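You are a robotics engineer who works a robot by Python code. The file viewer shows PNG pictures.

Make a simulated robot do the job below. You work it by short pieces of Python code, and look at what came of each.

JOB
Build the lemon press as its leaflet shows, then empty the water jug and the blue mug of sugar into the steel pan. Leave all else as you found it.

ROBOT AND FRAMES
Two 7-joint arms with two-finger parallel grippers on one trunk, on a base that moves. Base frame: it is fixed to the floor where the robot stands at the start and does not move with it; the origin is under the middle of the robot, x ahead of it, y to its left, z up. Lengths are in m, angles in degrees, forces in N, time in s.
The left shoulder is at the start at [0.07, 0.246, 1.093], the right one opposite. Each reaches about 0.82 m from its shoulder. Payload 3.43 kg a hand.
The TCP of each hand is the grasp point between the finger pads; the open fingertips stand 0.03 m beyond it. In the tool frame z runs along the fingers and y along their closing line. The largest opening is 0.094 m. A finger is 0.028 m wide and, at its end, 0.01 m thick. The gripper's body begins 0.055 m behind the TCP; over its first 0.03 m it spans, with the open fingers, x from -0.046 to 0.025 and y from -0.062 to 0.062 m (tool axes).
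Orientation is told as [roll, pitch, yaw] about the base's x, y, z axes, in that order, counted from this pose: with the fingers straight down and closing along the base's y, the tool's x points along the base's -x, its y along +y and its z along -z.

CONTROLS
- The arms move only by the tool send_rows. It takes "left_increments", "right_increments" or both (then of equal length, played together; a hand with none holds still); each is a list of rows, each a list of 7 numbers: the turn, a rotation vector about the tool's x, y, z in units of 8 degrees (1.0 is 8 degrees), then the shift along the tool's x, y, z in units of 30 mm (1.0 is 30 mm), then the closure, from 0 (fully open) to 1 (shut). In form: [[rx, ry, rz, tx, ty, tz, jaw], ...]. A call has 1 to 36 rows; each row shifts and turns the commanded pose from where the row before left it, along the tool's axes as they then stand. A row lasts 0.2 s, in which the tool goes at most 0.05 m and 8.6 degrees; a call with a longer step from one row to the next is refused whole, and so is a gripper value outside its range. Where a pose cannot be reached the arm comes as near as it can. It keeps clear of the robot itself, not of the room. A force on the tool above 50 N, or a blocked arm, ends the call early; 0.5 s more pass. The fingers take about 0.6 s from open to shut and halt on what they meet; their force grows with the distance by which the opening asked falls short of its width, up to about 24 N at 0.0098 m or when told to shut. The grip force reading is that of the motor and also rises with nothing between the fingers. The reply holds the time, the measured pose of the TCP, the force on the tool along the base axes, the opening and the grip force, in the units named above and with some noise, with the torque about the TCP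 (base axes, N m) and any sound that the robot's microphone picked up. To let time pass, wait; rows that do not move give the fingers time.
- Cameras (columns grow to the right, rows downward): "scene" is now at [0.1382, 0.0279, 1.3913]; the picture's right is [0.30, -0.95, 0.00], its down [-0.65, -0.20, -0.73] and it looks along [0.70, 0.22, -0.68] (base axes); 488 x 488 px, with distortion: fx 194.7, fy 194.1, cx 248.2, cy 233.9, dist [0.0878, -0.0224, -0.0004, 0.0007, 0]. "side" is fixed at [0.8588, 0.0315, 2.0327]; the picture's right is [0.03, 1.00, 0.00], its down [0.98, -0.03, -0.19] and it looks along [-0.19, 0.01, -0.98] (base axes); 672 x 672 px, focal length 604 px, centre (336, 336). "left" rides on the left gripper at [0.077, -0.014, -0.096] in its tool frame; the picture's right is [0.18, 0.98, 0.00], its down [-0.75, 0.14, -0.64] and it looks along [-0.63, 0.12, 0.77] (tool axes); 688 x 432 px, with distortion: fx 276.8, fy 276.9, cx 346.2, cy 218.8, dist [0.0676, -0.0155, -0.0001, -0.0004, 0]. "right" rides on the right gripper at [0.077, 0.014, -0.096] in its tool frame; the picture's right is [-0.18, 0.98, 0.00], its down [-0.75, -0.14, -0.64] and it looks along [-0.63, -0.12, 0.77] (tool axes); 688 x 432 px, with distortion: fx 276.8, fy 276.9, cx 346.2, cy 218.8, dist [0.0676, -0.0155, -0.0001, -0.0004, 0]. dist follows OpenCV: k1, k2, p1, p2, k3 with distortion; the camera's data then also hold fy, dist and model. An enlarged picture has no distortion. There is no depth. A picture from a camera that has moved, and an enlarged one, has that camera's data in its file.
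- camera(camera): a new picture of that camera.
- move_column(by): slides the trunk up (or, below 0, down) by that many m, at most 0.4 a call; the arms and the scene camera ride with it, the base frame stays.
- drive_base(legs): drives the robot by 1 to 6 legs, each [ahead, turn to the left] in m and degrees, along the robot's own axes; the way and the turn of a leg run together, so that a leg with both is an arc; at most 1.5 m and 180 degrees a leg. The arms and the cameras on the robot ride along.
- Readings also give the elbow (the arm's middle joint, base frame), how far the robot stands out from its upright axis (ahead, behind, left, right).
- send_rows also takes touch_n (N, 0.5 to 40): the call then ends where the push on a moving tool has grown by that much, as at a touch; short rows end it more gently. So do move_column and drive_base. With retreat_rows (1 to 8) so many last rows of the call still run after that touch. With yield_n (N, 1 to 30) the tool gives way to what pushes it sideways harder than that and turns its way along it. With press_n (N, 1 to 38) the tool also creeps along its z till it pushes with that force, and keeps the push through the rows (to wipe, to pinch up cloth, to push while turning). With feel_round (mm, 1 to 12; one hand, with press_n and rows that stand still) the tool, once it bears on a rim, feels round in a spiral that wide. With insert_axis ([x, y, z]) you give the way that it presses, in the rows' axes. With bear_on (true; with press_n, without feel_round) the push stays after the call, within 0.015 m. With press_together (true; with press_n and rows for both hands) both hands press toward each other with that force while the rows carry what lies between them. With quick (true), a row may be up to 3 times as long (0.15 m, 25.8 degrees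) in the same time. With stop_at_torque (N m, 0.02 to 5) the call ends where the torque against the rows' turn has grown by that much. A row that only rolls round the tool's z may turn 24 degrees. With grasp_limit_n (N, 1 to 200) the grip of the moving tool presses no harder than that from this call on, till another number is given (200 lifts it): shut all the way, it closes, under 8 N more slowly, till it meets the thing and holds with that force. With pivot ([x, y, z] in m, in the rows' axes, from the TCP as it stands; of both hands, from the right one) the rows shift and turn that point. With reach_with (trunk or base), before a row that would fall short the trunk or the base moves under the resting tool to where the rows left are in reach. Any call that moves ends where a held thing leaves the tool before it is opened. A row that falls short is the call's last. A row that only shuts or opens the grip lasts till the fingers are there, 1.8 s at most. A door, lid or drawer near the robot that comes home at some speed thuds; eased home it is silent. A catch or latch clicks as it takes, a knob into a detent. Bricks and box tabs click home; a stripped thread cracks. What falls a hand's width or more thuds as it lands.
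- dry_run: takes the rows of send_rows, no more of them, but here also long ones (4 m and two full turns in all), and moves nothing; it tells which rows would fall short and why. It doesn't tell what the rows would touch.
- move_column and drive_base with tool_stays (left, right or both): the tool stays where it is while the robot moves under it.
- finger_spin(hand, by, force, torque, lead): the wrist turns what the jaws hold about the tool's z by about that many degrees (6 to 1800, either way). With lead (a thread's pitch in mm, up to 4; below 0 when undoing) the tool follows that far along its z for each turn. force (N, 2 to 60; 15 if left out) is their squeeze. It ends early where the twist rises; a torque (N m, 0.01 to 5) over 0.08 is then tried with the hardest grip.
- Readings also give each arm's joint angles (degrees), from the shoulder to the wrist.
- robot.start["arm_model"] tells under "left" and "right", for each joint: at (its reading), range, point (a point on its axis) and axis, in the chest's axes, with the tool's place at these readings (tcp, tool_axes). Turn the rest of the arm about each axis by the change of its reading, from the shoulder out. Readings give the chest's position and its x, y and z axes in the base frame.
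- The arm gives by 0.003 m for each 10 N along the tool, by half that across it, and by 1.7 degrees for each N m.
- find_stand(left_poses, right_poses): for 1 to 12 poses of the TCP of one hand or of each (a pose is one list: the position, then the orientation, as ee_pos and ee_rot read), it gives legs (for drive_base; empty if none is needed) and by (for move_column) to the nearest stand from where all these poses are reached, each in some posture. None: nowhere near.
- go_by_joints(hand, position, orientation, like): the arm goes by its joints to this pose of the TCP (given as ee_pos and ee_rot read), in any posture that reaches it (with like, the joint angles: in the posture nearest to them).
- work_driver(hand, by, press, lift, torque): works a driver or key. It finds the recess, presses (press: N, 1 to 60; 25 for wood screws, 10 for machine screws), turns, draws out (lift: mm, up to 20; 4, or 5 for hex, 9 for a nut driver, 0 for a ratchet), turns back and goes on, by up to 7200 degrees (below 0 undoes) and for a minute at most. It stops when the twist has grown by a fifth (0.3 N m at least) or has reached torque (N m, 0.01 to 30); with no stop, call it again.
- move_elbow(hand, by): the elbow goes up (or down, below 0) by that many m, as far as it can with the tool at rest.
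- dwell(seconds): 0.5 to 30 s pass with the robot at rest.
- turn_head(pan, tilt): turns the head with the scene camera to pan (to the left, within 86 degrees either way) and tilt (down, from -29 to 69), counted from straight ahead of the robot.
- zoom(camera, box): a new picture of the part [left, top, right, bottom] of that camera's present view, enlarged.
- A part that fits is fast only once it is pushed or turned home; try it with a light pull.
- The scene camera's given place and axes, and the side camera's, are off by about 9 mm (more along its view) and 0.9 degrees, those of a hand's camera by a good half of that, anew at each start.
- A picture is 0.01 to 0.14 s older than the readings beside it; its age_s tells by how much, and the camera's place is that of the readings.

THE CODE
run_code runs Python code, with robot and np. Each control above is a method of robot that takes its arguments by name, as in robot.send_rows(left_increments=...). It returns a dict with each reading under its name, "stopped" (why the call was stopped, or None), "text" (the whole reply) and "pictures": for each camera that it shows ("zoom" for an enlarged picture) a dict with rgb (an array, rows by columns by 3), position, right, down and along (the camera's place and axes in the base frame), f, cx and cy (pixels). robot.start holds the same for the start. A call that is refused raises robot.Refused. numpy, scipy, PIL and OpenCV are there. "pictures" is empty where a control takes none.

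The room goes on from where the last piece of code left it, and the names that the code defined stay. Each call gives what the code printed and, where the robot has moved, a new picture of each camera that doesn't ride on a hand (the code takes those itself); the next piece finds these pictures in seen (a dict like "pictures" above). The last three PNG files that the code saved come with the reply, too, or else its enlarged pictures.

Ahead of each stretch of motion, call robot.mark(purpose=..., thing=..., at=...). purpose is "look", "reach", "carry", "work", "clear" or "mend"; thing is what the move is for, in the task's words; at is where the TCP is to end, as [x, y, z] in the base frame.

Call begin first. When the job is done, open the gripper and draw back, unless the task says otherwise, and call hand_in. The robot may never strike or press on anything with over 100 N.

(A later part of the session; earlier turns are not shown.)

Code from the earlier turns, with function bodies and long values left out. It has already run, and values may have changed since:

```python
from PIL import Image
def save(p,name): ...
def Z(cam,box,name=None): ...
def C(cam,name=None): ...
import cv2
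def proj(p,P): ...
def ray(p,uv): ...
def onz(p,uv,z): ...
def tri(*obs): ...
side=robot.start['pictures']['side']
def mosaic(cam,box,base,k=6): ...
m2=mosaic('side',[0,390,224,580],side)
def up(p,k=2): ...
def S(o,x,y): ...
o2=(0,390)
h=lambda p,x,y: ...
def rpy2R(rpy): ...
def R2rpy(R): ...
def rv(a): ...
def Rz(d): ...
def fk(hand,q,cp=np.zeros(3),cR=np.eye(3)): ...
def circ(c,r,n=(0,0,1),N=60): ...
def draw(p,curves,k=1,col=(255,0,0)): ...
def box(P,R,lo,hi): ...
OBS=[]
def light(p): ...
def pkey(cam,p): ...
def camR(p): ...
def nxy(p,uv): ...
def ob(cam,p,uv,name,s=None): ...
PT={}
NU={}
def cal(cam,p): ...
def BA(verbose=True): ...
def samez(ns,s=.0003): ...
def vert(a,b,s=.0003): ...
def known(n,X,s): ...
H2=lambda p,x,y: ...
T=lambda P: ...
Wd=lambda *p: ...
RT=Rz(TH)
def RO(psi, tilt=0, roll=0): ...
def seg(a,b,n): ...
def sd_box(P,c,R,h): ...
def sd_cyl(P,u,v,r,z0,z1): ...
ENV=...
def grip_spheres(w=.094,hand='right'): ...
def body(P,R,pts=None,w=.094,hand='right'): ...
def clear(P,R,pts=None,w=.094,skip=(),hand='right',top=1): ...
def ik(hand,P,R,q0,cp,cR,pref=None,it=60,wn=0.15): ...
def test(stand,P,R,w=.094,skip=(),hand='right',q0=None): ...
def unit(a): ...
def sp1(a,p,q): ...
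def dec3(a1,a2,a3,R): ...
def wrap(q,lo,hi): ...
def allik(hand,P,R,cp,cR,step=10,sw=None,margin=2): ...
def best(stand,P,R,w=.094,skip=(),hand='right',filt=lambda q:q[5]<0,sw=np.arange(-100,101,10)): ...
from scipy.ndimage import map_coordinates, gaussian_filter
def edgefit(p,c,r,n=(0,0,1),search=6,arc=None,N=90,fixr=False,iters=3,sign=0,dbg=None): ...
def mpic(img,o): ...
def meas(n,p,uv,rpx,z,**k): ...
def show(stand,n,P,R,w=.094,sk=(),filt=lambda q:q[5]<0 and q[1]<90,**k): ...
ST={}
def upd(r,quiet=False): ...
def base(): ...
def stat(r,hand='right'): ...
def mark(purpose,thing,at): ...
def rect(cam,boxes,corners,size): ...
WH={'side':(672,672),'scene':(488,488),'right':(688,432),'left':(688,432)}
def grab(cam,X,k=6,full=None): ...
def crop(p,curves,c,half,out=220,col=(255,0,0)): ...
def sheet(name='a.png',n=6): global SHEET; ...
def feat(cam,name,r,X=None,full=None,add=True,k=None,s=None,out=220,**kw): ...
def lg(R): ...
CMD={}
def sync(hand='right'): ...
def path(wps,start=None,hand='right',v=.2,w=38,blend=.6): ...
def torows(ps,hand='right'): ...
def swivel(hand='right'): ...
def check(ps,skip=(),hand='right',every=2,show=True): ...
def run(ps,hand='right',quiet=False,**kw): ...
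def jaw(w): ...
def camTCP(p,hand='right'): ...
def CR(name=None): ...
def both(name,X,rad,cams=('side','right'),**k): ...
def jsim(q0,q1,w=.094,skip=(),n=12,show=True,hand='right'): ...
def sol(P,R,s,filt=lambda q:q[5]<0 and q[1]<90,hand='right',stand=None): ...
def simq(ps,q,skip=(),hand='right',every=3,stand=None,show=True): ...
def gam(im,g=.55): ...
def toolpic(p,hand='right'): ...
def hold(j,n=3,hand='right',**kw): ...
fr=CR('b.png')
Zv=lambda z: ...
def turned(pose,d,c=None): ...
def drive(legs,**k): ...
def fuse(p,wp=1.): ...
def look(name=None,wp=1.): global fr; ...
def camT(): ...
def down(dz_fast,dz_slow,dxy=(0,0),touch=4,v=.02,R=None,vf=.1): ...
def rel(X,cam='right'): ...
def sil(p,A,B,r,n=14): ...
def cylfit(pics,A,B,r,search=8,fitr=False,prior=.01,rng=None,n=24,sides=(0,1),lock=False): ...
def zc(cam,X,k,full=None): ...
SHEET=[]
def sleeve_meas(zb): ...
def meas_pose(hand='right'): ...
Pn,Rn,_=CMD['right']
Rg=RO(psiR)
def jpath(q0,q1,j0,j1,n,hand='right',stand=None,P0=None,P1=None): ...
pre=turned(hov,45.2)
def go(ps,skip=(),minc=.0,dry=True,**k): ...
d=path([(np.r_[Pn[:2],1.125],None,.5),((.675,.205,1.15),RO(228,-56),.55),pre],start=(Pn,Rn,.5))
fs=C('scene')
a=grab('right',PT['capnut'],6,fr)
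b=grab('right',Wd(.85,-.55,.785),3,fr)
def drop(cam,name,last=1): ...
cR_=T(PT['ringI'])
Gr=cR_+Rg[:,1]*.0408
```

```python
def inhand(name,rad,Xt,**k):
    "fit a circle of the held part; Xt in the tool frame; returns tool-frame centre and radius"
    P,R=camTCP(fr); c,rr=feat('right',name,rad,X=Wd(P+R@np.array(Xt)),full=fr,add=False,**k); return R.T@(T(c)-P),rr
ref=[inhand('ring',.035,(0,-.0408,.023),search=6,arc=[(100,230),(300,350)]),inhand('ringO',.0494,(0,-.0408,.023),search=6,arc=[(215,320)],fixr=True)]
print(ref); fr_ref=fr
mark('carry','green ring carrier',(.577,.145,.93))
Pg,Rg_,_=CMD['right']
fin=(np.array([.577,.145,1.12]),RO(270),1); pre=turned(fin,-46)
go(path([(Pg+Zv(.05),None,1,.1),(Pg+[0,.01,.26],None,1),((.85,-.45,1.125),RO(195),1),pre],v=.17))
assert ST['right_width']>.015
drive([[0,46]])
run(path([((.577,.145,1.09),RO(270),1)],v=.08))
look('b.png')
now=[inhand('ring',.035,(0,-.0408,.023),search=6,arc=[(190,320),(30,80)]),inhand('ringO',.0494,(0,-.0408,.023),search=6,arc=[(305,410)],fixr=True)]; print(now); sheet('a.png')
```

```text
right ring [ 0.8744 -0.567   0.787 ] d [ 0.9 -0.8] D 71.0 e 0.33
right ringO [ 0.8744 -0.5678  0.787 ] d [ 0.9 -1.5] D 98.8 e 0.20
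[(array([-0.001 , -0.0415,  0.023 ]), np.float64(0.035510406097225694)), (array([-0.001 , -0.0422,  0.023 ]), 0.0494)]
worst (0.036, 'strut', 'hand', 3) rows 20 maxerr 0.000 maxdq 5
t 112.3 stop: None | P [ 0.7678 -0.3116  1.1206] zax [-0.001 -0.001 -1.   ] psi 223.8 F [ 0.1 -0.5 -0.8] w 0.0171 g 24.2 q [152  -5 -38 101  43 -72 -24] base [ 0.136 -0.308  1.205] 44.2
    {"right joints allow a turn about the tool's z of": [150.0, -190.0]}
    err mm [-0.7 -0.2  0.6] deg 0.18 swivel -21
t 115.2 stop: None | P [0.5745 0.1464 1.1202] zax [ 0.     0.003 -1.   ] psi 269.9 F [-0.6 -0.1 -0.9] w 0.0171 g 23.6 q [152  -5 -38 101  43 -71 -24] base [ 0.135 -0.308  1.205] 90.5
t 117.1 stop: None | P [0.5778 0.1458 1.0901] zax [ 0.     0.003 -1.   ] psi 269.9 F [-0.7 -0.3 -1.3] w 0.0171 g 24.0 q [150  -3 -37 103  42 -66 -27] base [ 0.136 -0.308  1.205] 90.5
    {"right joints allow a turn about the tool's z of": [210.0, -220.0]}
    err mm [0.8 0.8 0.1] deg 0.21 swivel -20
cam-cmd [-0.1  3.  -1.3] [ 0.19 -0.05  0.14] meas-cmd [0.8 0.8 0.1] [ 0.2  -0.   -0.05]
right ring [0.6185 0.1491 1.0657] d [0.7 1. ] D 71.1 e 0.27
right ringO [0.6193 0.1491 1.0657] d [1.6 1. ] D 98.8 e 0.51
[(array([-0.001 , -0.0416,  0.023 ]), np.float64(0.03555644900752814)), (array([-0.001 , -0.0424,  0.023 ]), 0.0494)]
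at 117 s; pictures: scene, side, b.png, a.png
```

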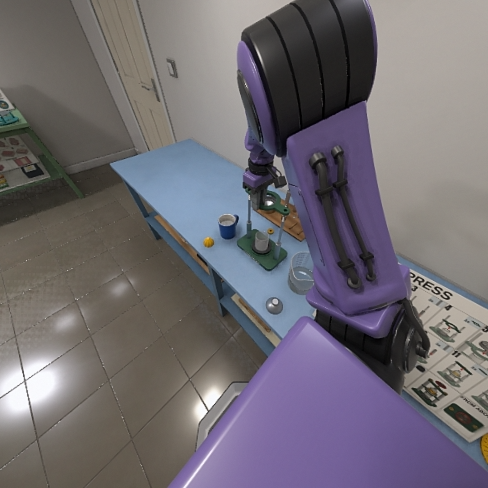

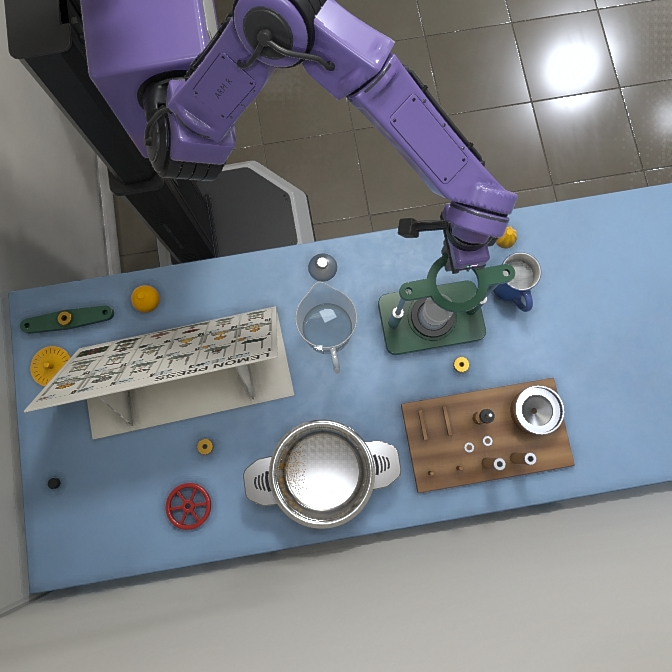

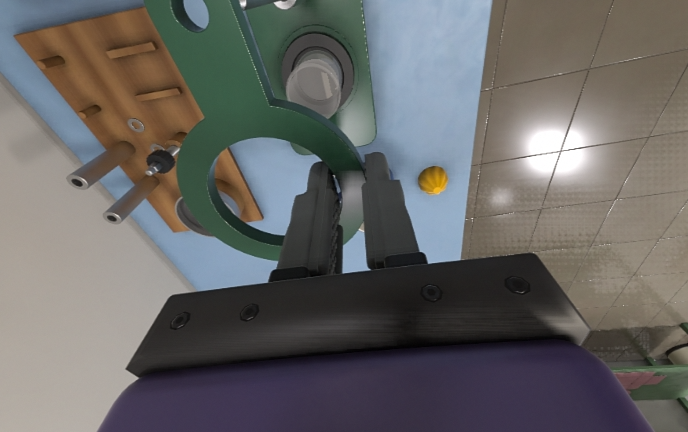

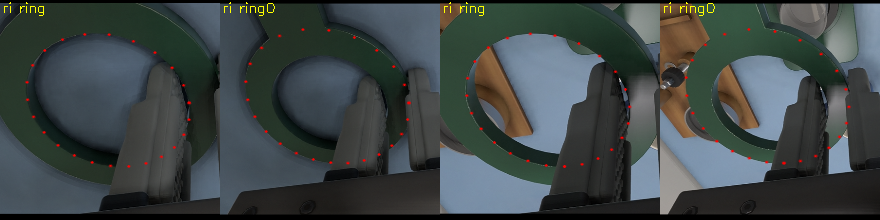

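```python
def holes(zt,rad=.0059):
    P,R,_=CMD['right']; out=[]
    for n,t in [('R',PT['rodRt']),('L',PT['rodLt'])]:
        c,_=feat('side','hole'+n,rad,X=np.r_[t[:2],zt],full=side,search=12,add=False); out.append(T(c))
    d=[T(PT['rodRt'])-out[0],T(PT['rodLt'])-out[1]]
    yaw=-np.degrees((d[1][0]-d[0][0])/.1638); m=(d[0]+d[1])[:2]/2
    print('shift',(m*1000).round(2),'yaw %.2f'%yaw,'spacing %.2f'%(1000*np.linalg.norm(out[0]-out[1])),'rods %.2f'%(1000*np.linalg.norm(PT['rodRt']-PT['rodLt']))); return m,yaw,(out[0]+out[1])/2
print(CMD['right'][0])
m,yaw,cen=holes(CMD['right'][0][2]-.0228)
for n,rad in [('reamer',.006),('s3',.0056),('s4',.0056),('w1',.00545)]: feat('right',n,rad,full=fr,search=12)
sheet('a.png')
```

```text
[0.5772 0.1463 1.0896]
side holeR [0.6202 0.0649 1.0668] d [2.2 1.8] D 12.3 e 0.37
side holeL [0.6184 0.2276 1.0668] d [0.4 0.7] D 8.8 e 0.77
shift [-1.31 -1.26] yaw -0.60 spacing 162.69 rods 163.79
right reamer [0.4687 0.3397 0.8165] d [-1.   1.2] D 12.0 e 0.20
right s3 [0.9283 0.1962 0.8905] d [-0.2  0.4] D 12.0 e 0.66
right s4 [0.9284 0.2528 0.8905] d [-0.  -0.8] D 11.7 e 1.23
right w1 [0.8916 0.1674 0.7918] d [-1.2  0.1] D 14.3 e 0.99
at 117 s; pictures: a.png
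```

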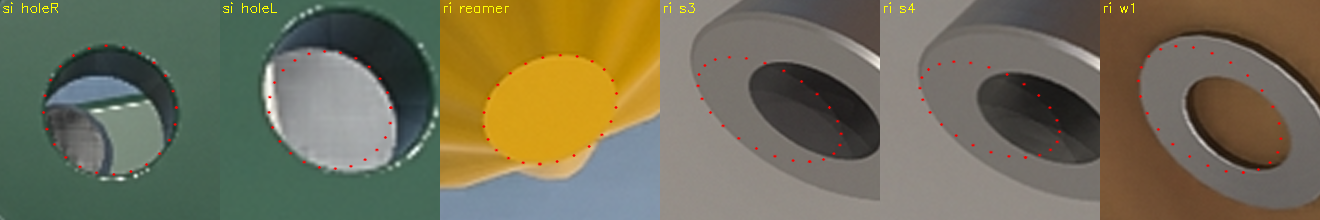

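```python
def coarse(p,c,r,win,n=(0,0,1),arc=None,**_):
    img=gaussian_filter(np.sqrt(p['rgb'].astype(float)),(1.3,1.3,0)); gy,gx=np.gradient(img,axis=(0,1))
    n=unit(n); a=unit(RT[:,0]-n*(n@RT[:,0])) if abs(n@RT[:,0])<.95 else unit(np.cross(n,[0,0,1])); b=np.cross(n,a)
    t=np.linspace(0,2*np.pi,48,endpoint=False) if arc is None else np.concatenate([np.radians(np.linspace(x,y,max(5,int(60*(y-x)/360)))) for x,y in arc])
    E=np.outer(np.cos(t),a)+np.outer(np.sin(t),b); uv=proj(p,c+r*E); tg=proj(p,c+r*(E+1e-3*np.cross(n,E)))-uv; nn=np.c_[tg[:,1],-tg[:,0]]; nn/=np.linalg.norm(nn,axis=1)[:,None]
    px=np.linalg.norm(proj(p,c+.001*a)-proj(p,c)); px=max(px,np.linalg.norm(proj(p,c+.001*b)-proj(p,c)))
    g=np.arange(-win*1000,win*1000+1e-6,max(1.5/px,win*1000/30))/1000; G=np.stack(np.meshgrid(g,g),-1).reshape(-1,2)
    X=(c+G[:,:1]*a+G[:,1:]*b)[:,None,:]+r*E[None]; U=np.round(proj(p,X.reshape(-1,3))-.5).astype(int); U[:,0]=U[:,0].clip(0,img.shape[1]-1);U[:,1]=U[:,1].clip(0,img.shape[0]-1); U=U.reshape(len(G),-1,2)
    s=np.linalg.norm(gx[U[...,1],U[...,0]]*nn[None,:,0,None]+gy[U[...,1],U[...,0]]*nn[None,:,1,None],axis=2); s=np.log(s+.02).mean(1)
    k=s.argmax(); return c+G[k,0]*a+G[k,1]*b
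def feat(cam,name,r,X=None,full=None,add=True,k=None,s=None,out=200,win=.004,pic=None,**kw):
    X=PT[name] if X is None else np.array(X); full=full if full is not None else (side if cam=='side' else C(cam))
    if k is None:
        fp=cal(cam,full); e=np.ptp(proj(fp,circ(X,r+win)),axis=0).max(); k=float(np.clip(WH[cam][1]/(e*1.15+6),1.0,6))
    raw=grab(cam,X,k,full) if pic is None else pic; p=cal(cam,raw)
    X1=coarse(p,X,r,win,**kw) if win>0 else X; kw.setdefault('search',3.5)
    c,rr,e=edgefit(p,X1,r,**kw); uv=proj(p,c)[0]
    half=np.ptp(proj(p,circ(c,rr)),axis=0).max()*.7+8
    im=crop(p,[circ(c,rr,kw.get('n',(0,0,1)),N=24)],c,half,out); im=gam(im,.7); cv2.putText(im,cam[:2]+' '+name,(2,12),0,.45,(255,255,0),1); SHEET.append(im)
    print(cam,name,T(c),'d',((T(c)-T(X))*1000).round(1)[:2],'D %.1f'%(rr*2000),'e %.2f'%e)
    if add:
        ob(cam,raw,uv,name,s)
        if name not in PT: PT[name]=c
    return c,rr
def holes(zt,rad=.006):
    P,R,_=CMD['right']; out=[]
    for n,t in [('R',PT['rodRt']),('L',PT['rodLt'])]:
        c,_=feat('side','hole'+n,rad,X=np.r_[t[:2],zt],add=False,win=.005); out.append(T(c))
    d=[T(PT['rodRt'])-out[0],T(PT['rodLt'])-out[1]]
    yaw=-np.degrees((d[1][0]-d[0][0])/.1638); m=(d[0]+d[1])[:2]/2
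    print('shift',(m*1000).round(2),'yaw %.2f'%yaw,'spacing %.2f'%(1000*np.linalg.norm(out[0]-out[1])),'rods %.2f'%(1000*np.linalg.norm(PT['rodRt']-PT['rodLt']))); return m,yaw,(out[0]+out[1])/2
for n in ['s3','s4','w1']: drop('right',n)
m,yaw,cen=holes(CMD['right'][0][2]-.0228)
for n,rad in [('s3',.0056),('s4',.0056),('w1',.00525)]: feat('right',n,rad,full=fr,win=.005)
sheet('a.png'); BA(); print(NU[pkey('right',fr)]*1000)
```

```text
side holeR [0.6202 0.065  1.0668] d [2.2 1.9] D 12.2 e 0.26
side holeL [0.6171 0.2292 1.0668] d [-0.8  2.3] D 12.2 e 0.23
shift [-0.69 -2.09] yaw -1.04 spacing 164.28 rods 163.79
right s3 [0.924  0.1971 0.8905] d [-4.5  1.4] D 11.2 e 0.24
right s4 [0.9241 0.2547 0.8905] d [-4.3  1.1] D 11.2 e 0.13
right w1 [0.8894 0.1694 0.7918] d [-3.4  2.1] D 10.6 e 0.25
cost 37.5 n 113 bad []
side [-0.44 -0.34  0.61] [-6.3 -0.1  6.2]
scene [-0.49  0.25 -0.64] [-0.3 -2.3  9.1]
left [ 0. -0. -0.] [ 0. -0. -0.]
right [ 0.54 -0.31 -0.21] [-1.1  1.8 -6.2]
[-0.435  -1.1077 -0.7912  0.266  -0.4287  0.3602]
at 117 s; pictures: a.png
```

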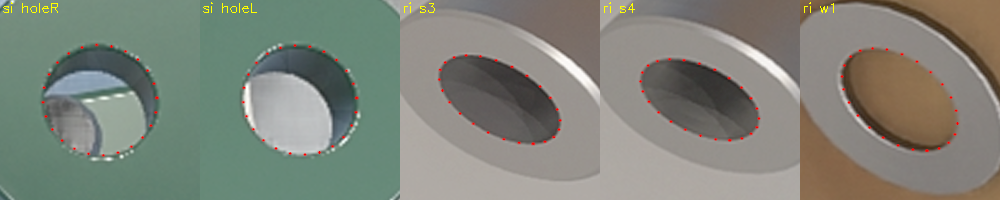

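```python
def adjust(m,yaw,cen,dz):
    P,R,j=CMD['right']; c=np.r_[cen[:2],P[2]]; return (c+Rz(yaw)@(P-c)+np.r_[m,dz],Rz(yaw)@R,j)
m,yaw,cen=holes(CMD['right'][0][2]-.0228); SHEET=[]
run(path([adjust(m,yaw,cen,-.010)],v=.03,blend=.2)); look()
m,yaw,cen=holes(CMD['right'][0][2]-.0228); sheet('a.png')
```

```text
side holeR [0.6197 0.0651 1.0668] d [2.2 1.9] D 12.2 e 0.40
side holeL [0.6167 0.2294 1.0668] d [-0.8  2.3] D 12.2 e 0.22
shift [-0.71 -2.1 ] yaw -1.06 spacing 164.29 rods 163.82
t 118.1 stop: None | P [0.5752 0.1454 1.0793] zax [ 0.     0.003 -1.   ] psi 268.9 F [-0.2 -0.5 -1.8] w 0.0171 g 24.3 q [149  -3 -36 104  42 -64 -27] base [ 0.136 -0.308  1.205] 90.5
    {"right joints allow a turn about the tool's z of": [210.0, -220.0]}
    err mm [-1.4  0.5 -0.3] deg 0.07 swivel -20
cam-cmd [-1.3  1.1 -0.5] [-0.05  0.08  0.12] meas-cmd [-1.4  0.5 -0.3] [ 0.07  0.01 -0.02]
side holeR [0.6169 0.064  1.0565] d [-0.5  0.7] D 12.2 e 0.26
side holeL [0.6169 0.2282 1.0565] d [-0.5  1.2] D 12.2 e 0.25
shift [ 0.53 -0.94] yaw -0.01 spacing 164.26 rods 163.82
at 118 s; pictures: scene, side, a.png
```

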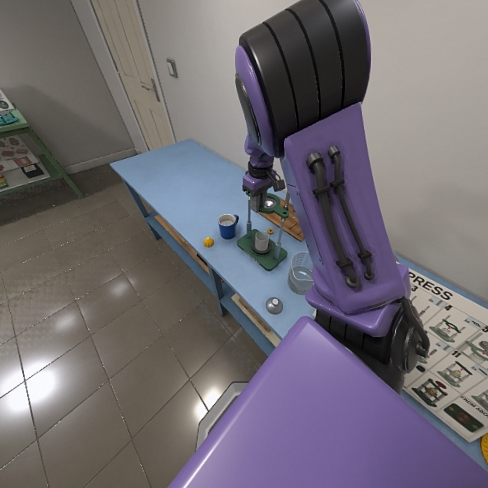

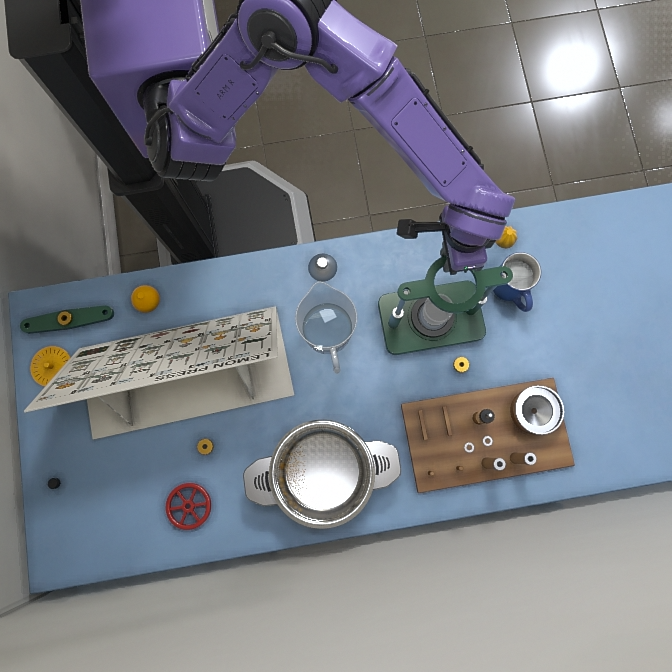

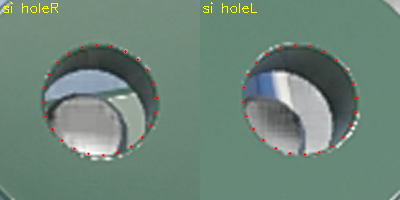

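```python
p1=adjust(m,0,cen,-.001)
r=run([p1]+path([(p1[0]-Zv(.018),None,1)],start=p1,v=.02,blend=0),touch_n=4)
if not r['stopped']:
    P=CMD['right'][0]
    r=run(path([(np.r_[P[:2],1.0],None,1)],v=.05,blend=.4)); print(r['right_wrist_torque'])
    if np.linalg.norm(r['right_force'])<5:
        r=run(path([(np.r_[P[:2],.939],None,1)],v=.05,blend=.4))
        if np.linalg.norm(r['right_force'])<6: r=down(0,.016,touch=3,v=.015)
look('b.png');
```

```text
t 119.5 stop: stopped in row 4 (right hand): the force on the tool changed by as much as was asked; the commanded pose now lies on the row's line, as far along as the tool got | P [0.5764 0.1439 1.0762] zax [ 0.     0.003 -1.   ] psi 269.1 F [ 0.1 -0.3 -1.2] w 0.0171 g 24.2 q [149  -3 -36 104  42 -63 -28] base [ 0.135 -0.309  1.205] 90.5
    {"right joints allow a turn about the tool's z of": [210.0, -220.0], 'stopped in row 4 (right hand)': "the force on the tool changed by as much as was asked; the commanded pose now lies on the row's line, as far along as the tool got"}
    err mm [ 0.2 -0.6 15.9] deg 0.08 swivel -20
    resynced
cam-cmd [-0.9  0.  -0.1] [-0.16 -0.    0.  ] meas-cmd [0. 0. 0.] [0. 0. 0.]
at 119 s; pictures: scene, side, b.png
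```

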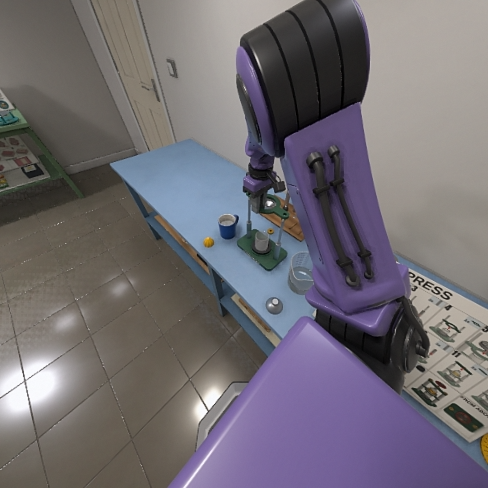

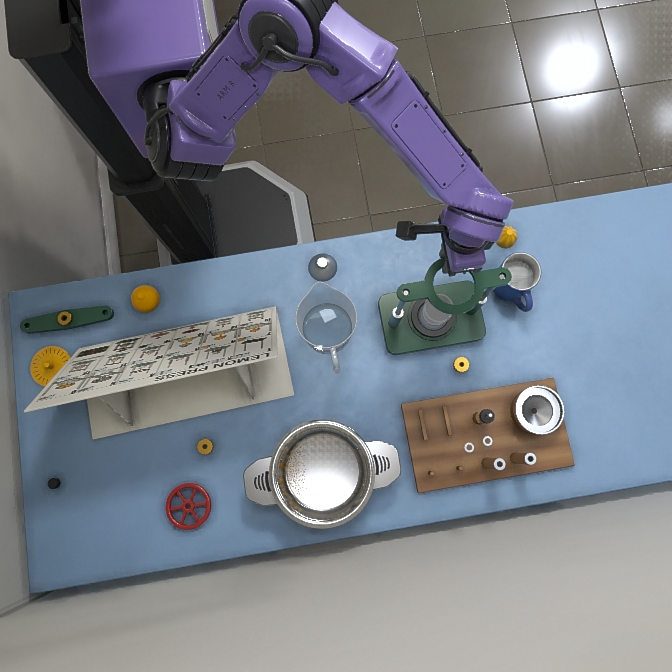

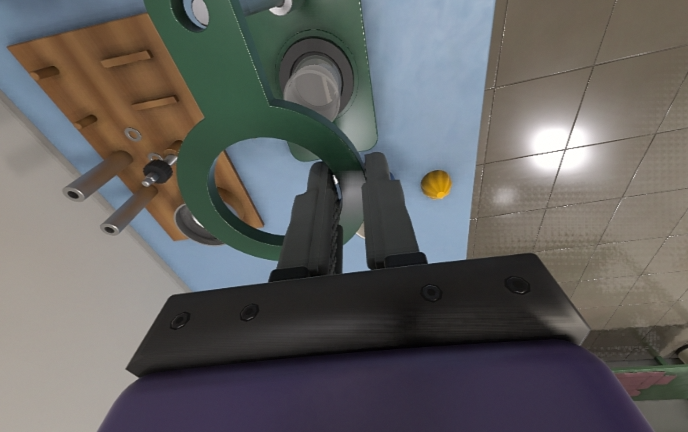

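```python
m,yaw,cen=holes(CMD['right'][0][2]-.0228)
a=grab('right',PT['rodRt'],6,fr); SHEET.append(cv2.resize(gam(a['rgb'][:300,194:494],.7),(200,200)))
SHEET=[cv2.resize(x,(350,350),interpolation=cv2.INTER_CUBIC) for x in SHEET]; sheet('a.png')
print(inhand('ring',.035,(0,-.0408,.023),win=0,search=6,arc=[(190,320),(30,80)])); SHEET=[]
```

```text
side holeR [0.6175 0.0626 1.0534] d [ 0.1 -0.6] D 11.5 e 0.38
side holeL [0.6179 0.2267 1.0534] d [ 0.4 -0.4] D 12.1 e 0.24
shift [-0.25  0.5 ] yaw 0.13 spacing 164.08 rods 163.82
right ring [0.6173 0.1439 1.0531] d [1.  0.6] D 71.4 e 0.26
(array([-0.0006, -0.0418,  0.023 ]), np.float64(0.03568896032706317))
at 119 s; pictures: a.png
```

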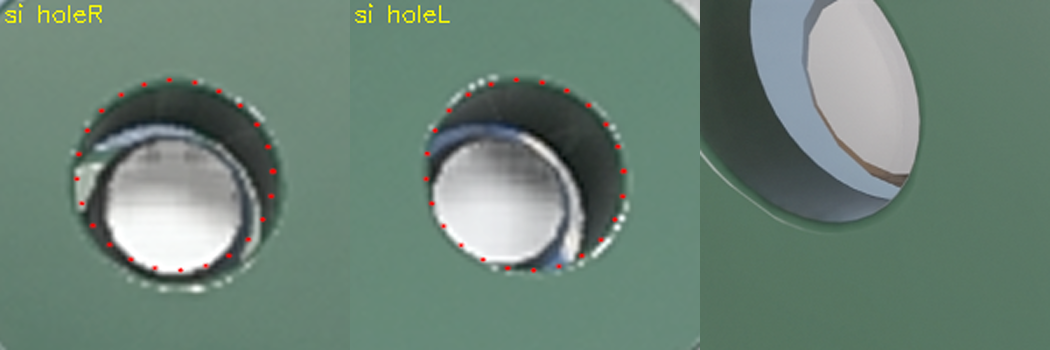

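```python
def holes(zt,rad=.0061):
    P,R,_=CMD['right']; out=[]
    for n,t in [('R',PT['rodRt']),('L',PT['rodLt'])]:
        c,_=feat('side','hole'+n,rad,X=np.r_[t[:2],zt],add=False,win=.004,fixr=True,search=2.5); out.append(T(c))
    d=[T(PT['rodRt'])-out[0],T(PT['rodLt'])-out[1]]
    yaw=-np.degrees((d[1][0]-d[0][0])/.1638); m=(d[0]+d[1])[:2]/2
    print('shift',(m*1000).round(2),'yaw %.2f'%yaw,'spacing %.2f'%(1000*np.linalg.norm(out[0]-out[1]))); return m,yaw,(out[0]+out[1])/2
m,yaw,cen=holes(CMD['right'][0][2]-.0228)
run([adjust(m,yaw,cen,.0005)]); look()
m,yaw,cen=holes(CMD['right'][0][2]-.0228)
SHEET=[cv2.resize(x,(300,300),interpolation=cv2.INTER_CUBIC) for x in SHEET]; sheet('a.png')
```

```text
side holeR [0.618  0.0627 1.0534] d [ 0.5 -0.6] D 12.2 e 0.25
side holeL [0.6179 0.2267 1.0534] d [ 0.5 -0.4] D 12.2 e 0.23
shift [-0.5   0.47] yaw -0.02 spacing 164.02
t 120.3 stop: None | P [0.5763 0.1448 1.0759] zax [ 0.     0.003 -1.   ] psi 268.9 F [-0.4  0.3 -2.2] w 0.0171 g 23.9 q [149  -3 -36 104  42 -63 -27] base [ 0.136 -0.308  1.205] 90.5
    {"right joints allow a turn about the tool's z of": [210.0, -220.0]}
    err mm [ 0.7  0.4 -0.8] deg 0.09 swivel -20
cam-cmd [-0.6  1.7  0.6] [-0.06 -0.05 -0.08] meas-cmd [ 0.7  0.4 -0.8] [ 0.05  0.   -0.08]
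side holeR [0.6169 0.0634 1.0538] d [-0.6  0.2] D 12.2 e 0.48
side holeL [0.617  0.2275 1.0538] d [-0.5  0.4] D 12.2 e 0.24
shift [ 0.52 -0.3 ] yaw 0.02 spacing 164.03
at 120 s; pictures: scene, side, a.png
```

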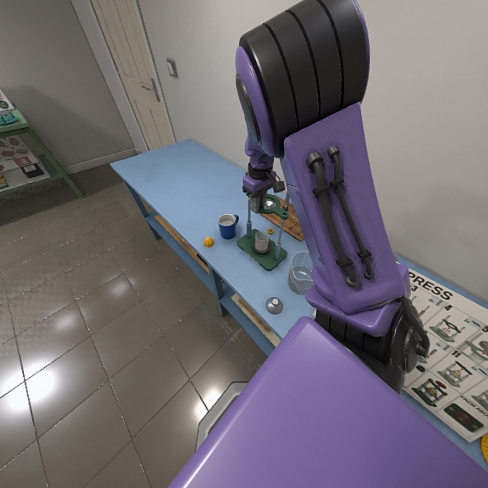

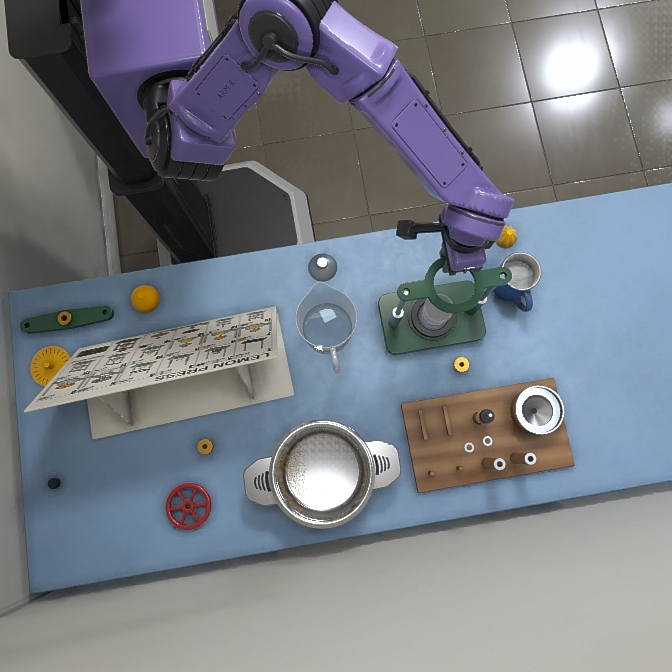

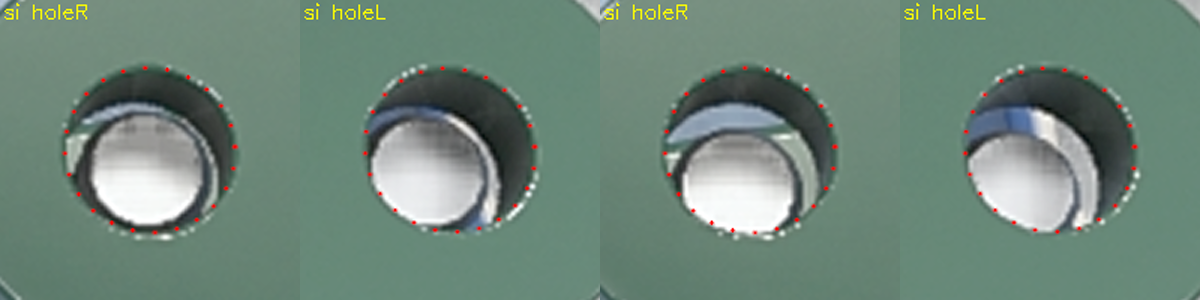

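```python
p1=adjust(m*.5,0,cen,0)
r=run([p1]+path([(p1[0]-Zv(.016),None,1)],start=p1,v=.01,blend=0),touch_n=7)
look(); print(r['right_wrist_torque'])
m,yaw,cen=holes(CMD['right'][0][2]-.0228)
SHEET=[cv2.resize(x,(300,300),interpolation=cv2.INTER_CUBIC) for x in SHEET]; sheet('a.png')
print(inhand('ring',.035,(0,-.0408,.023),win=0,search=6,arc=[(190,320),(30,80)])); SHEET=[]
```

```text
t 122.6 stop: None | P [0.5765 0.1445 1.0618] zax [ 0.     0.003 -1.   ] psi 268.9 F [-0.2  0.9 -2.3] w 0.0171 g 23.9 q [147  -2 -36 104  42 -61 -29] base [ 0.136 -0.308  1.205] 90.5
    {"right joints allow a turn about the tool's z of": [210.0, -220.0]}
    err mm [ 0.6 -0.5  1.2] deg 0.06 swivel -20
cam-cmd [ 0.4  0.5 -0.6] [-0.04  0.02  0.05] meas-cmd [ 0.6 -0.5  1.2] [ 0.06  0.02 -0.02]
[-0.01, 0.07, -0.01]
side holeR [0.6174 0.0629 1.038 ] d [-0.1 -0.4] D 12.2 e 0.68
side holeL [0.6175 0.2269 1.038 ] d [ 0.  -0.1] D 12.2 e 0.49
shift [0.02 0.24] yaw 0.02 spacing 164.05
right ring [0.6182 0.1454 1.037 ] d [1.  0.5] D 71.4 e 0.21
(array([-0.0006, -0.0418,  0.023 ]), np.float64(0.035684794867797756))
at 123 s; pictures: scene, side, a.png
```

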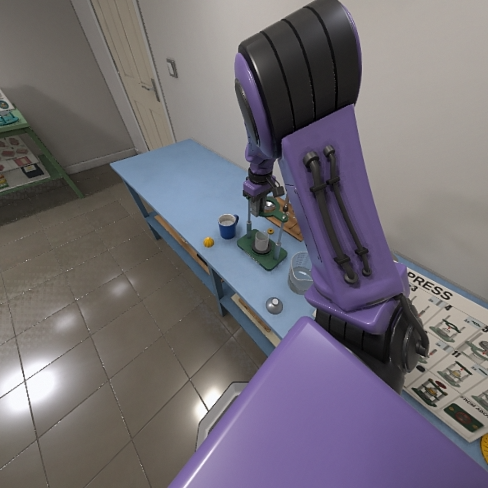

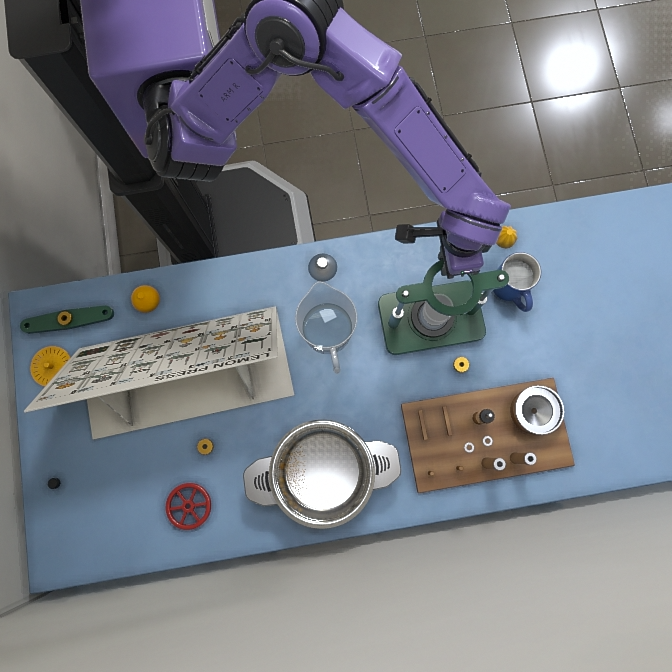

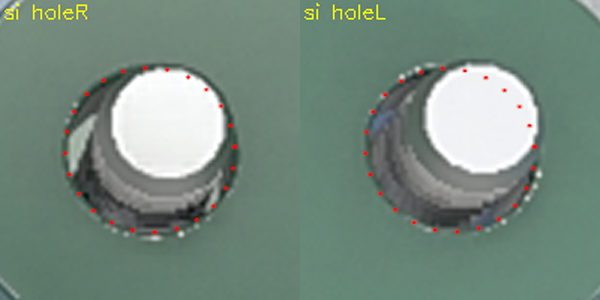

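```python
P=CMD['right'][0]
r=run(path([(np.r_[P[:2]+[0,.0002],.925],None,1)],v=.025,blend=0),touch_n=5)
look('b.png');
```

```text
t 128.9 stop: stopped in row 28 (right hand): the force on the tool changed by as much as was asked; the commanded pose now lies on the row's line, as far along as the tool got | P [0.5774 0.1446 0.9296] zax [-0.002  0.004 -1.   ] psi 269.1 F [ 0.1 -0.2 -1.5] w 0.0171 g 24.0 q [132   6 -29 103  42 -41 -39] base [ 0.136 -0.309  1.205] 90.5
    {"right joints allow a turn about the tool's z of": [220.0, -210.0], 'stopped in row 28 (right hand)': "the force on the tool changed by as much as was asked; the commanded pose now lies on the row's line, as far along as the tool got"}
    err mm [ 1.1 -0.6  4.6] deg 0.14 swivel -18
    resynced
cam-cmd [-0.3  0.6  1.3] [0.02 0.   0.04] meas-cmd [0. 0. 0.] [0. 0. 0.]
at 129 s; pictures: scene, side, b.png
```

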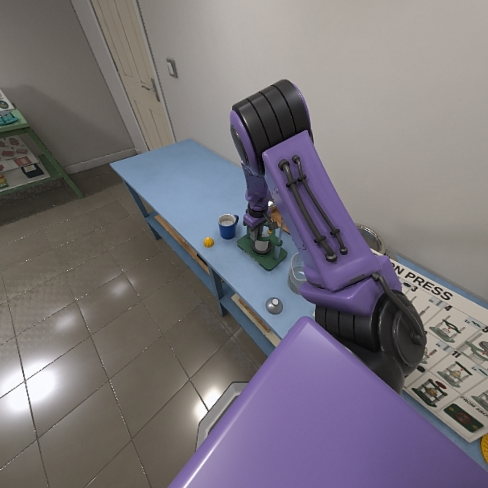

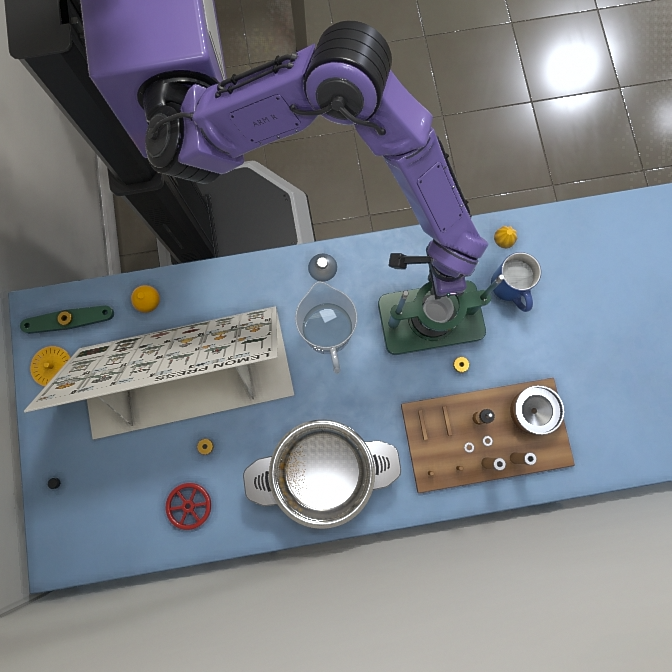

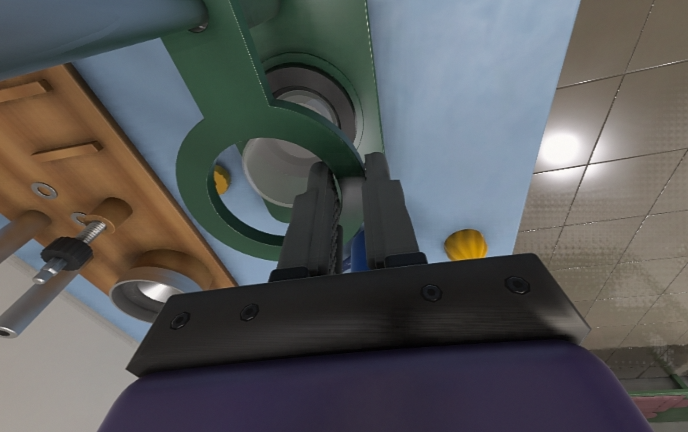

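```python
ENV['ring']=lambda P:np.minimum(np.maximum(sd_cyl(P,.6177,.145,.05,.9,.908),-sd_cyl(P,.6177,.145,.035,.8,1.)),np.minimum(sd_box(P,np.array([.6177,.07,.904]),np.eye(3),np.array([.015,.025,.004])),sd_box(P,np.array([.6177,.22,.904]),np.eye(3),np.array([.015,.025,.004]))))
Pn,Rn,_=CMD['right']; FU=np.array([.8432,.307,0]); Gf=FU+[-.044,0,.8565]
up_=path([(np.r_[Pn[:2],1.09],None,.68)],start=(Pn,Rn,.68)); q2=simq(up_,ST['right_joint angles'],show=False)
stand=(.135,-.13,90.5,1.205); p0=(up_[-1][0]+[0,.179,0],up_[-1][1],.68)
d=path([((.78,.31,1.07),RO(270),.7),(Gf+Zv(.06),None,.7),(Gf,None,.7)],start=p0); q3=simq(d,q2,stand=stand,every=3,skip=['funnel'])
e=path([(Gf+Zv(.15),None,1),((.72,.15,1.03),None,1),((.574,.145,1.02),None,1),((.574,.145,.945),None,1)],start=d[-1]); q3=simq(e,q3,stand=stand,every=3,skip=['funnel'])
Image.new('RGB',(4,4)).save('n.png')
```

```text
worst (0.007, 'ring', 'hand', 0) rows 7 maxerr 0.000 maxdq 6
   2 [0.634 0.32  1.084] [147   4 -40  97  40 -67 -30] e0.000 sw-18 (0.077, 'rodL', 'hand')
   5 [0.744 0.312 1.07 ] [140  20 -45  78  38 -72 -35] e0.000 sw-16 (0.119, 'rodL', 'hand')
   8 [0.79  0.308 0.989] [129  31 -41  68  38 -67 -40] e0.000 sw-16 (0.114, 'spindle', 'hand')
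   11 [0.799 0.307 0.883] [112  37 -32  60  38 -59 -44] e0.000 sw-18 (0.063, 'rack', 'hand')
   13 [0.799 0.307 0.857] [107  39 -29  57  39 -58 -44] e0.000 sw-18 (0.037, 'rack', 'hand')
worst (0.037, 'rack', 'hand', 13) rows 14 maxerr 0.000 maxdq 7
   2 [0.799 0.307 0.915] [118  36 -35  63  38 -61 -43] e0.000 sw-17 (0.085, 'spindle', 'hand')
   5 [0.785 0.279 1.005] [136  29 -45  77  36 -64 -43] e0.000 sw-15 (0.111, 'spindle', 'hand')
   8 [0.733 0.183 1.025] [152  19 -55 105  32 -52 -55] e0.000 sw-13 (0.077, 'rodL', 'hand')
   11 [0.636 0.147 1.024] [160   6 -53 128  33 -42 -58] e0.000 sw-13 (0.051, 'rodL', 'hand')
   14 [0.574 0.145 0.972] [157   7 -43 138  35 -27 -61] e0.000 sw-11 (0.035, 'ring', 'hand')
   16 [0.574 0.145 0.945] [154  12 -41 137  34 -21 -64] e0.000 sw-9 (0.009, 'ring', 'hand')
worst (0.009, 'ring', 'hand', 16) rows 17 maxerr 0.000 maxdq 10
at 129 s; pictures: none, as the robot has not moved
```

```python
mark('clear','green ring carrier',(.577,.145,1.09)); hold(.66,1,quiet=True)
run(path([(np.r_[Pn[:2],1.10],None,.66)]),quiet=True)
mark('reach','steel funnel bowl',Gf)
drive([[.175,0]])
go(path([((.77,.31,1.07),RO(270),.7),(Gf+Zv(.045),None,.7)]),skip=['funnel'])
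look('b.png')
feat('right','funnel',.0465,full=fr,arc=[(-110,110)],add=False,out=400);feat('right','funnelI',.0438,X=PT['funnel'],full=fr,arc=[(-110,110)],add=False,out=400,win=.002); feat('right','ledge',.031,X=PT['funnel']-Zv(.016),full=fr,add=False,out=400,arc=[(-110,110)]);sheet('a.png')
```

```text
t 133.7 stop: None | P [0.5735 0.3169 1.1011] zax [-0.002  0.005 -1.   ] psi 269.1 F [-0.1 -0.5  0.1] w 0.0321 g 0.0 q [151  -3 -36 103  41 -67 -25] base [ 0.133 -0.137  1.206] 90.5
worst (0.074, 'rodL', 'hand', 2) rows 13 maxerr 0.000 maxdq 7
t 136.8 stop: None | P [0.8002 0.3083 0.9028] zax [ 0.002 -0.003 -1.   ] psi 270.1 F [ 0.   0.3 -0.7] w 0.0285 g 0.1 q [114  38 -32  59  37 -62 -42] base [ 0.133 -0.135  1.204] 90.5
    {"right joints allow a turn about the tool's z of": [220.0, -160.0]}
    err mm [1.  1.3 1.3] deg 0.23 swivel -17
cam-cmd [-0.1  0.9 -1.4] [-0.24 -0.22  0.14] meas-cmd [1.  1.3 1.3] [-0.2  -0.1   0.05]
right funnel [0.8415 0.3072 0.8383] d [-1.7  1.1] D 92.7 e 0.15
right funnelI [0.8415 0.3073 0.8383] d [-1.7  1.1] D 87.7 e 0.22
right ledge [0.8418 0.3078 0.8223] d [-1.4  1.6] D 61.5 e 0.02
at 137 s; pictures: scene, side, b.png, a.png
```

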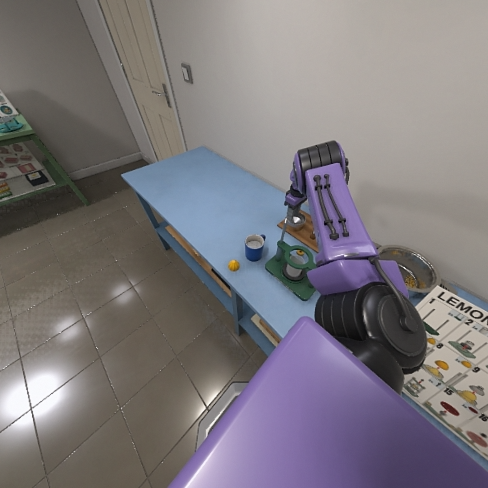

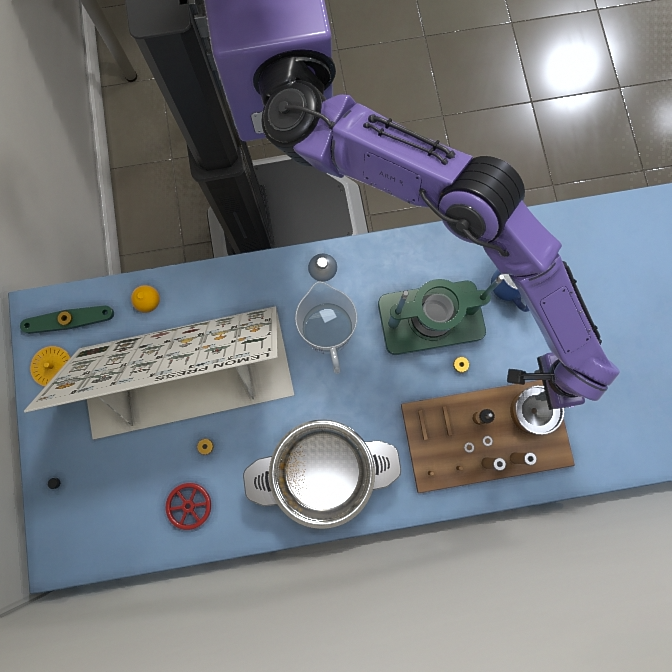

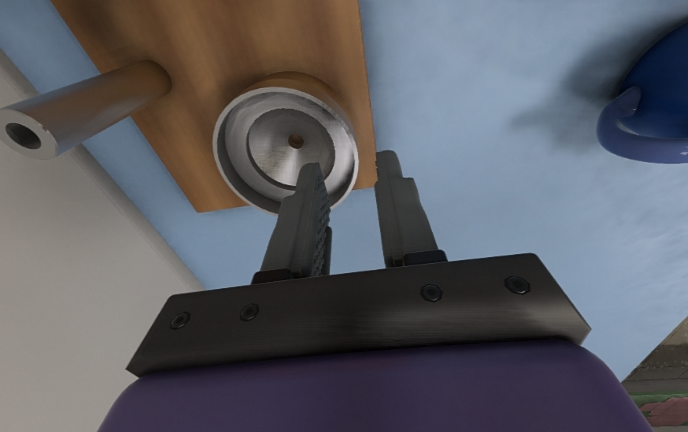

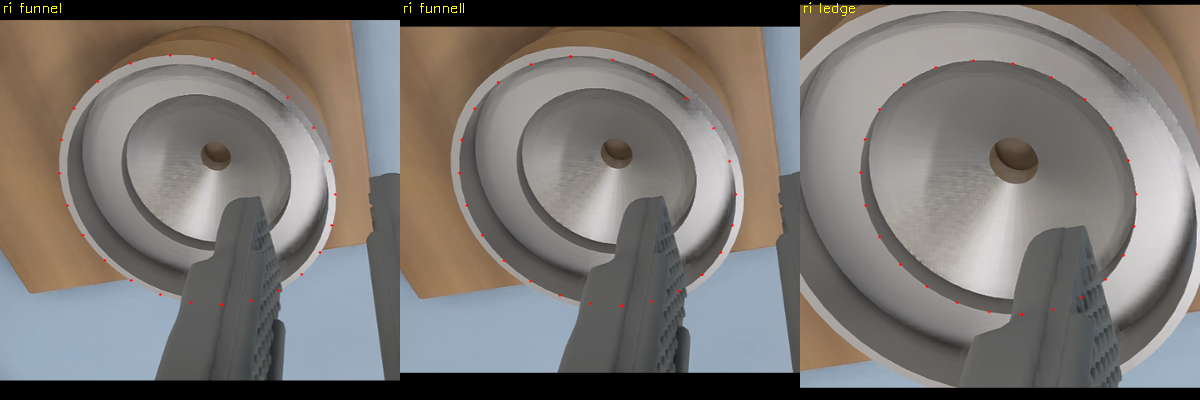

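```python
Gf=np.array([.7985,.3073,.8558])
run(path([(Gf,RO(270),.74)],v=.07,blend=.4),quiet=True)
hold(1,1); look()
ref=inhand('fun',.0465,(0,-.044,.0175),win=.003,arc=[(-110,110)]); print(ref)
mark('carry','steel funnel bowl',(.574,.145,.944))
Pg=CMD['right'][0]
go(path([(Pg+Zv(.05),None,1,.08),(Pg+Zv(.14),None,1),((.73,.15,1.03),None,1),((.574,.145,1.03),None,1),((.574,.145,.995),None,1)],v=.16),skip=['funnel'])
look('b.png')
now=inhand('fun',.0465,(0,-.044,.0175),win=.003,arc=[(-110,110)]); print(now)
sheet('a.png')
```

```text
t 139.2 stop: None | P [0.7987 0.3082 0.8553] zax [-0.002  0.005 -1.   ] psi 270.1 F [ 0.9 -0.  -0.1] w 0.0042 g 24.2 q [105  40 -27  54  38 -59 -42] base [ 0.133 -0.135  1.204] 90.5
    {'left_mean force': [0.24, -0.2, 0.1], 'right_mean force': [0.16, -0.21, 0.15], "right joints allow a turn about the tool's z of": [220.0, -160.0]}
    err mm [ 0.2  0.9 -0.5] deg 0.32 swivel -17
cam-cmd [-0.6  0.2 -0.6] [0.11 0.19 0.02] meas-cmd [ 0.2  0.9 -0.5] [0.3  0.1  0.05]
right fun [0.8419 0.307  0.8376] d [ 0.1 -0.5] D 93.8 e 0.22
(array([ 0.0005, -0.0441,  0.0175]), np.float64(0.04688093479463538))
worst (0.039, 'rack', 'hand', 0) rows 21 maxerr 0.000 maxdq 8
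t 143.9 stop: None | P [0.5752 0.1451 0.9944] zax [-0.003  0.003 -1.   ] psi 270.1 F [ 0.9  0.5 -1.3] w 0.0042 g 24.3 q [160   4 -45 137  34 -33 -58] base [ 0.133 -0.136  1.207] 90.5
    {"right joints allow a turn about the tool's z of": [250.0, -140.0]}
    err mm [ 1.2  0.1 -0.6] deg 0.12 swivel -12
cam-cmd [1.  0.5 1. ] [-0.05  0.26  0.06] meas-cmd [ 1.2  0.1 -0.6] [0.06 0.1  0.03]
right fun [0.6189 0.1448 0.9783] d [ 0.  -0.8] D 93.4 e 0.23
(array([ 0.0008, -0.044 ,  0.0175]), np.float64(0.04668035684579173))
at 144 s; pictures: scene, side, b.png, a.png
```

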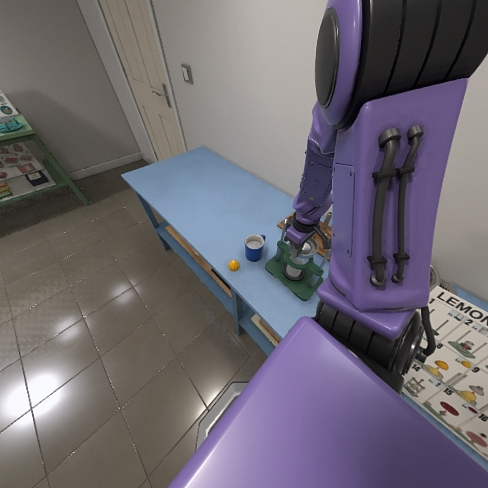

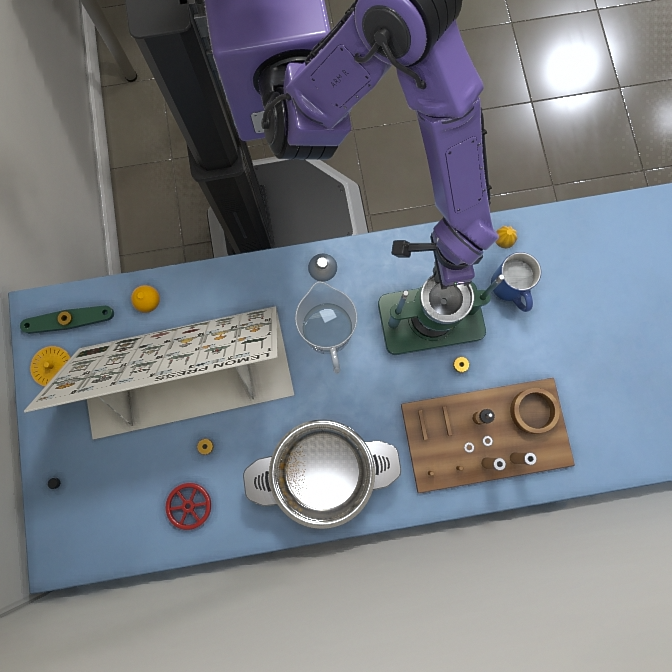

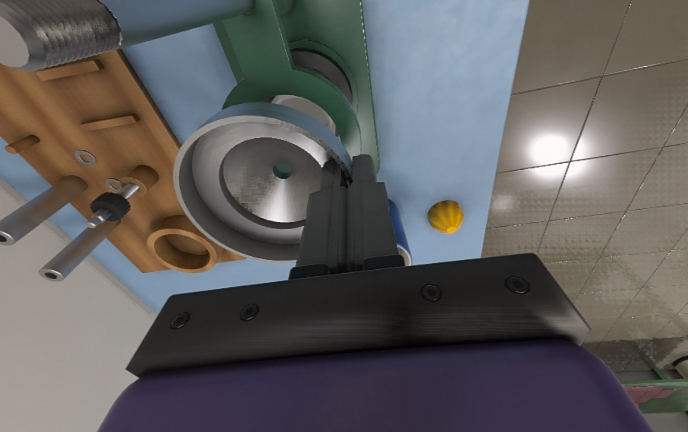

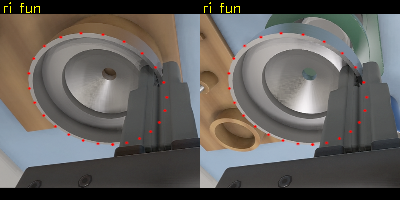

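```python
Pc=CMD['right'][0]; print(Pc)
f1,_=feat('side','ledge',.031,X=Wd(Pc+[.044,0,-.0328]),add=False,arc=[(-100,100)],out=260)
r1,_=feat('side','ringO',.0492,X=Wd(.6177,.145,.9078),add=False,arc=[(-65,10)],fixr=True,win=.002,out=260)
r2,_=feat('right','ringI',.0354,X=Wd(.6177,.145,.9078),full=fr,add=False,arc=[(200,290)],fixr=True,win=.002,out=260)
r3,_=feat('right','ringO',.0492,X=Wd(.6177,.145,.9078),full=fr,add=False,arc=[(185,245),(295,320)],fixr=True,win=.002,out=260)
sheet('a.png')
```

```text
[0.5747 0.1452 0.9951]
side ledge [0.6198 0.1457 0.9623] d [1.1 0.5] D 61.8 e 0.21
side ringO [0.6197 0.1431 0.9078] d [ 2.  -1.9] D 98.4 e 0.25
right ringI [0.6174 0.1451 0.9078] d [-0.3  0.1] D 70.8 e 0.19
right ringO [0.6176 0.1441 0.9078] d [-0.1 -0.9] D 98.4 e 0.38
at 144 s; pictures: a.png
```

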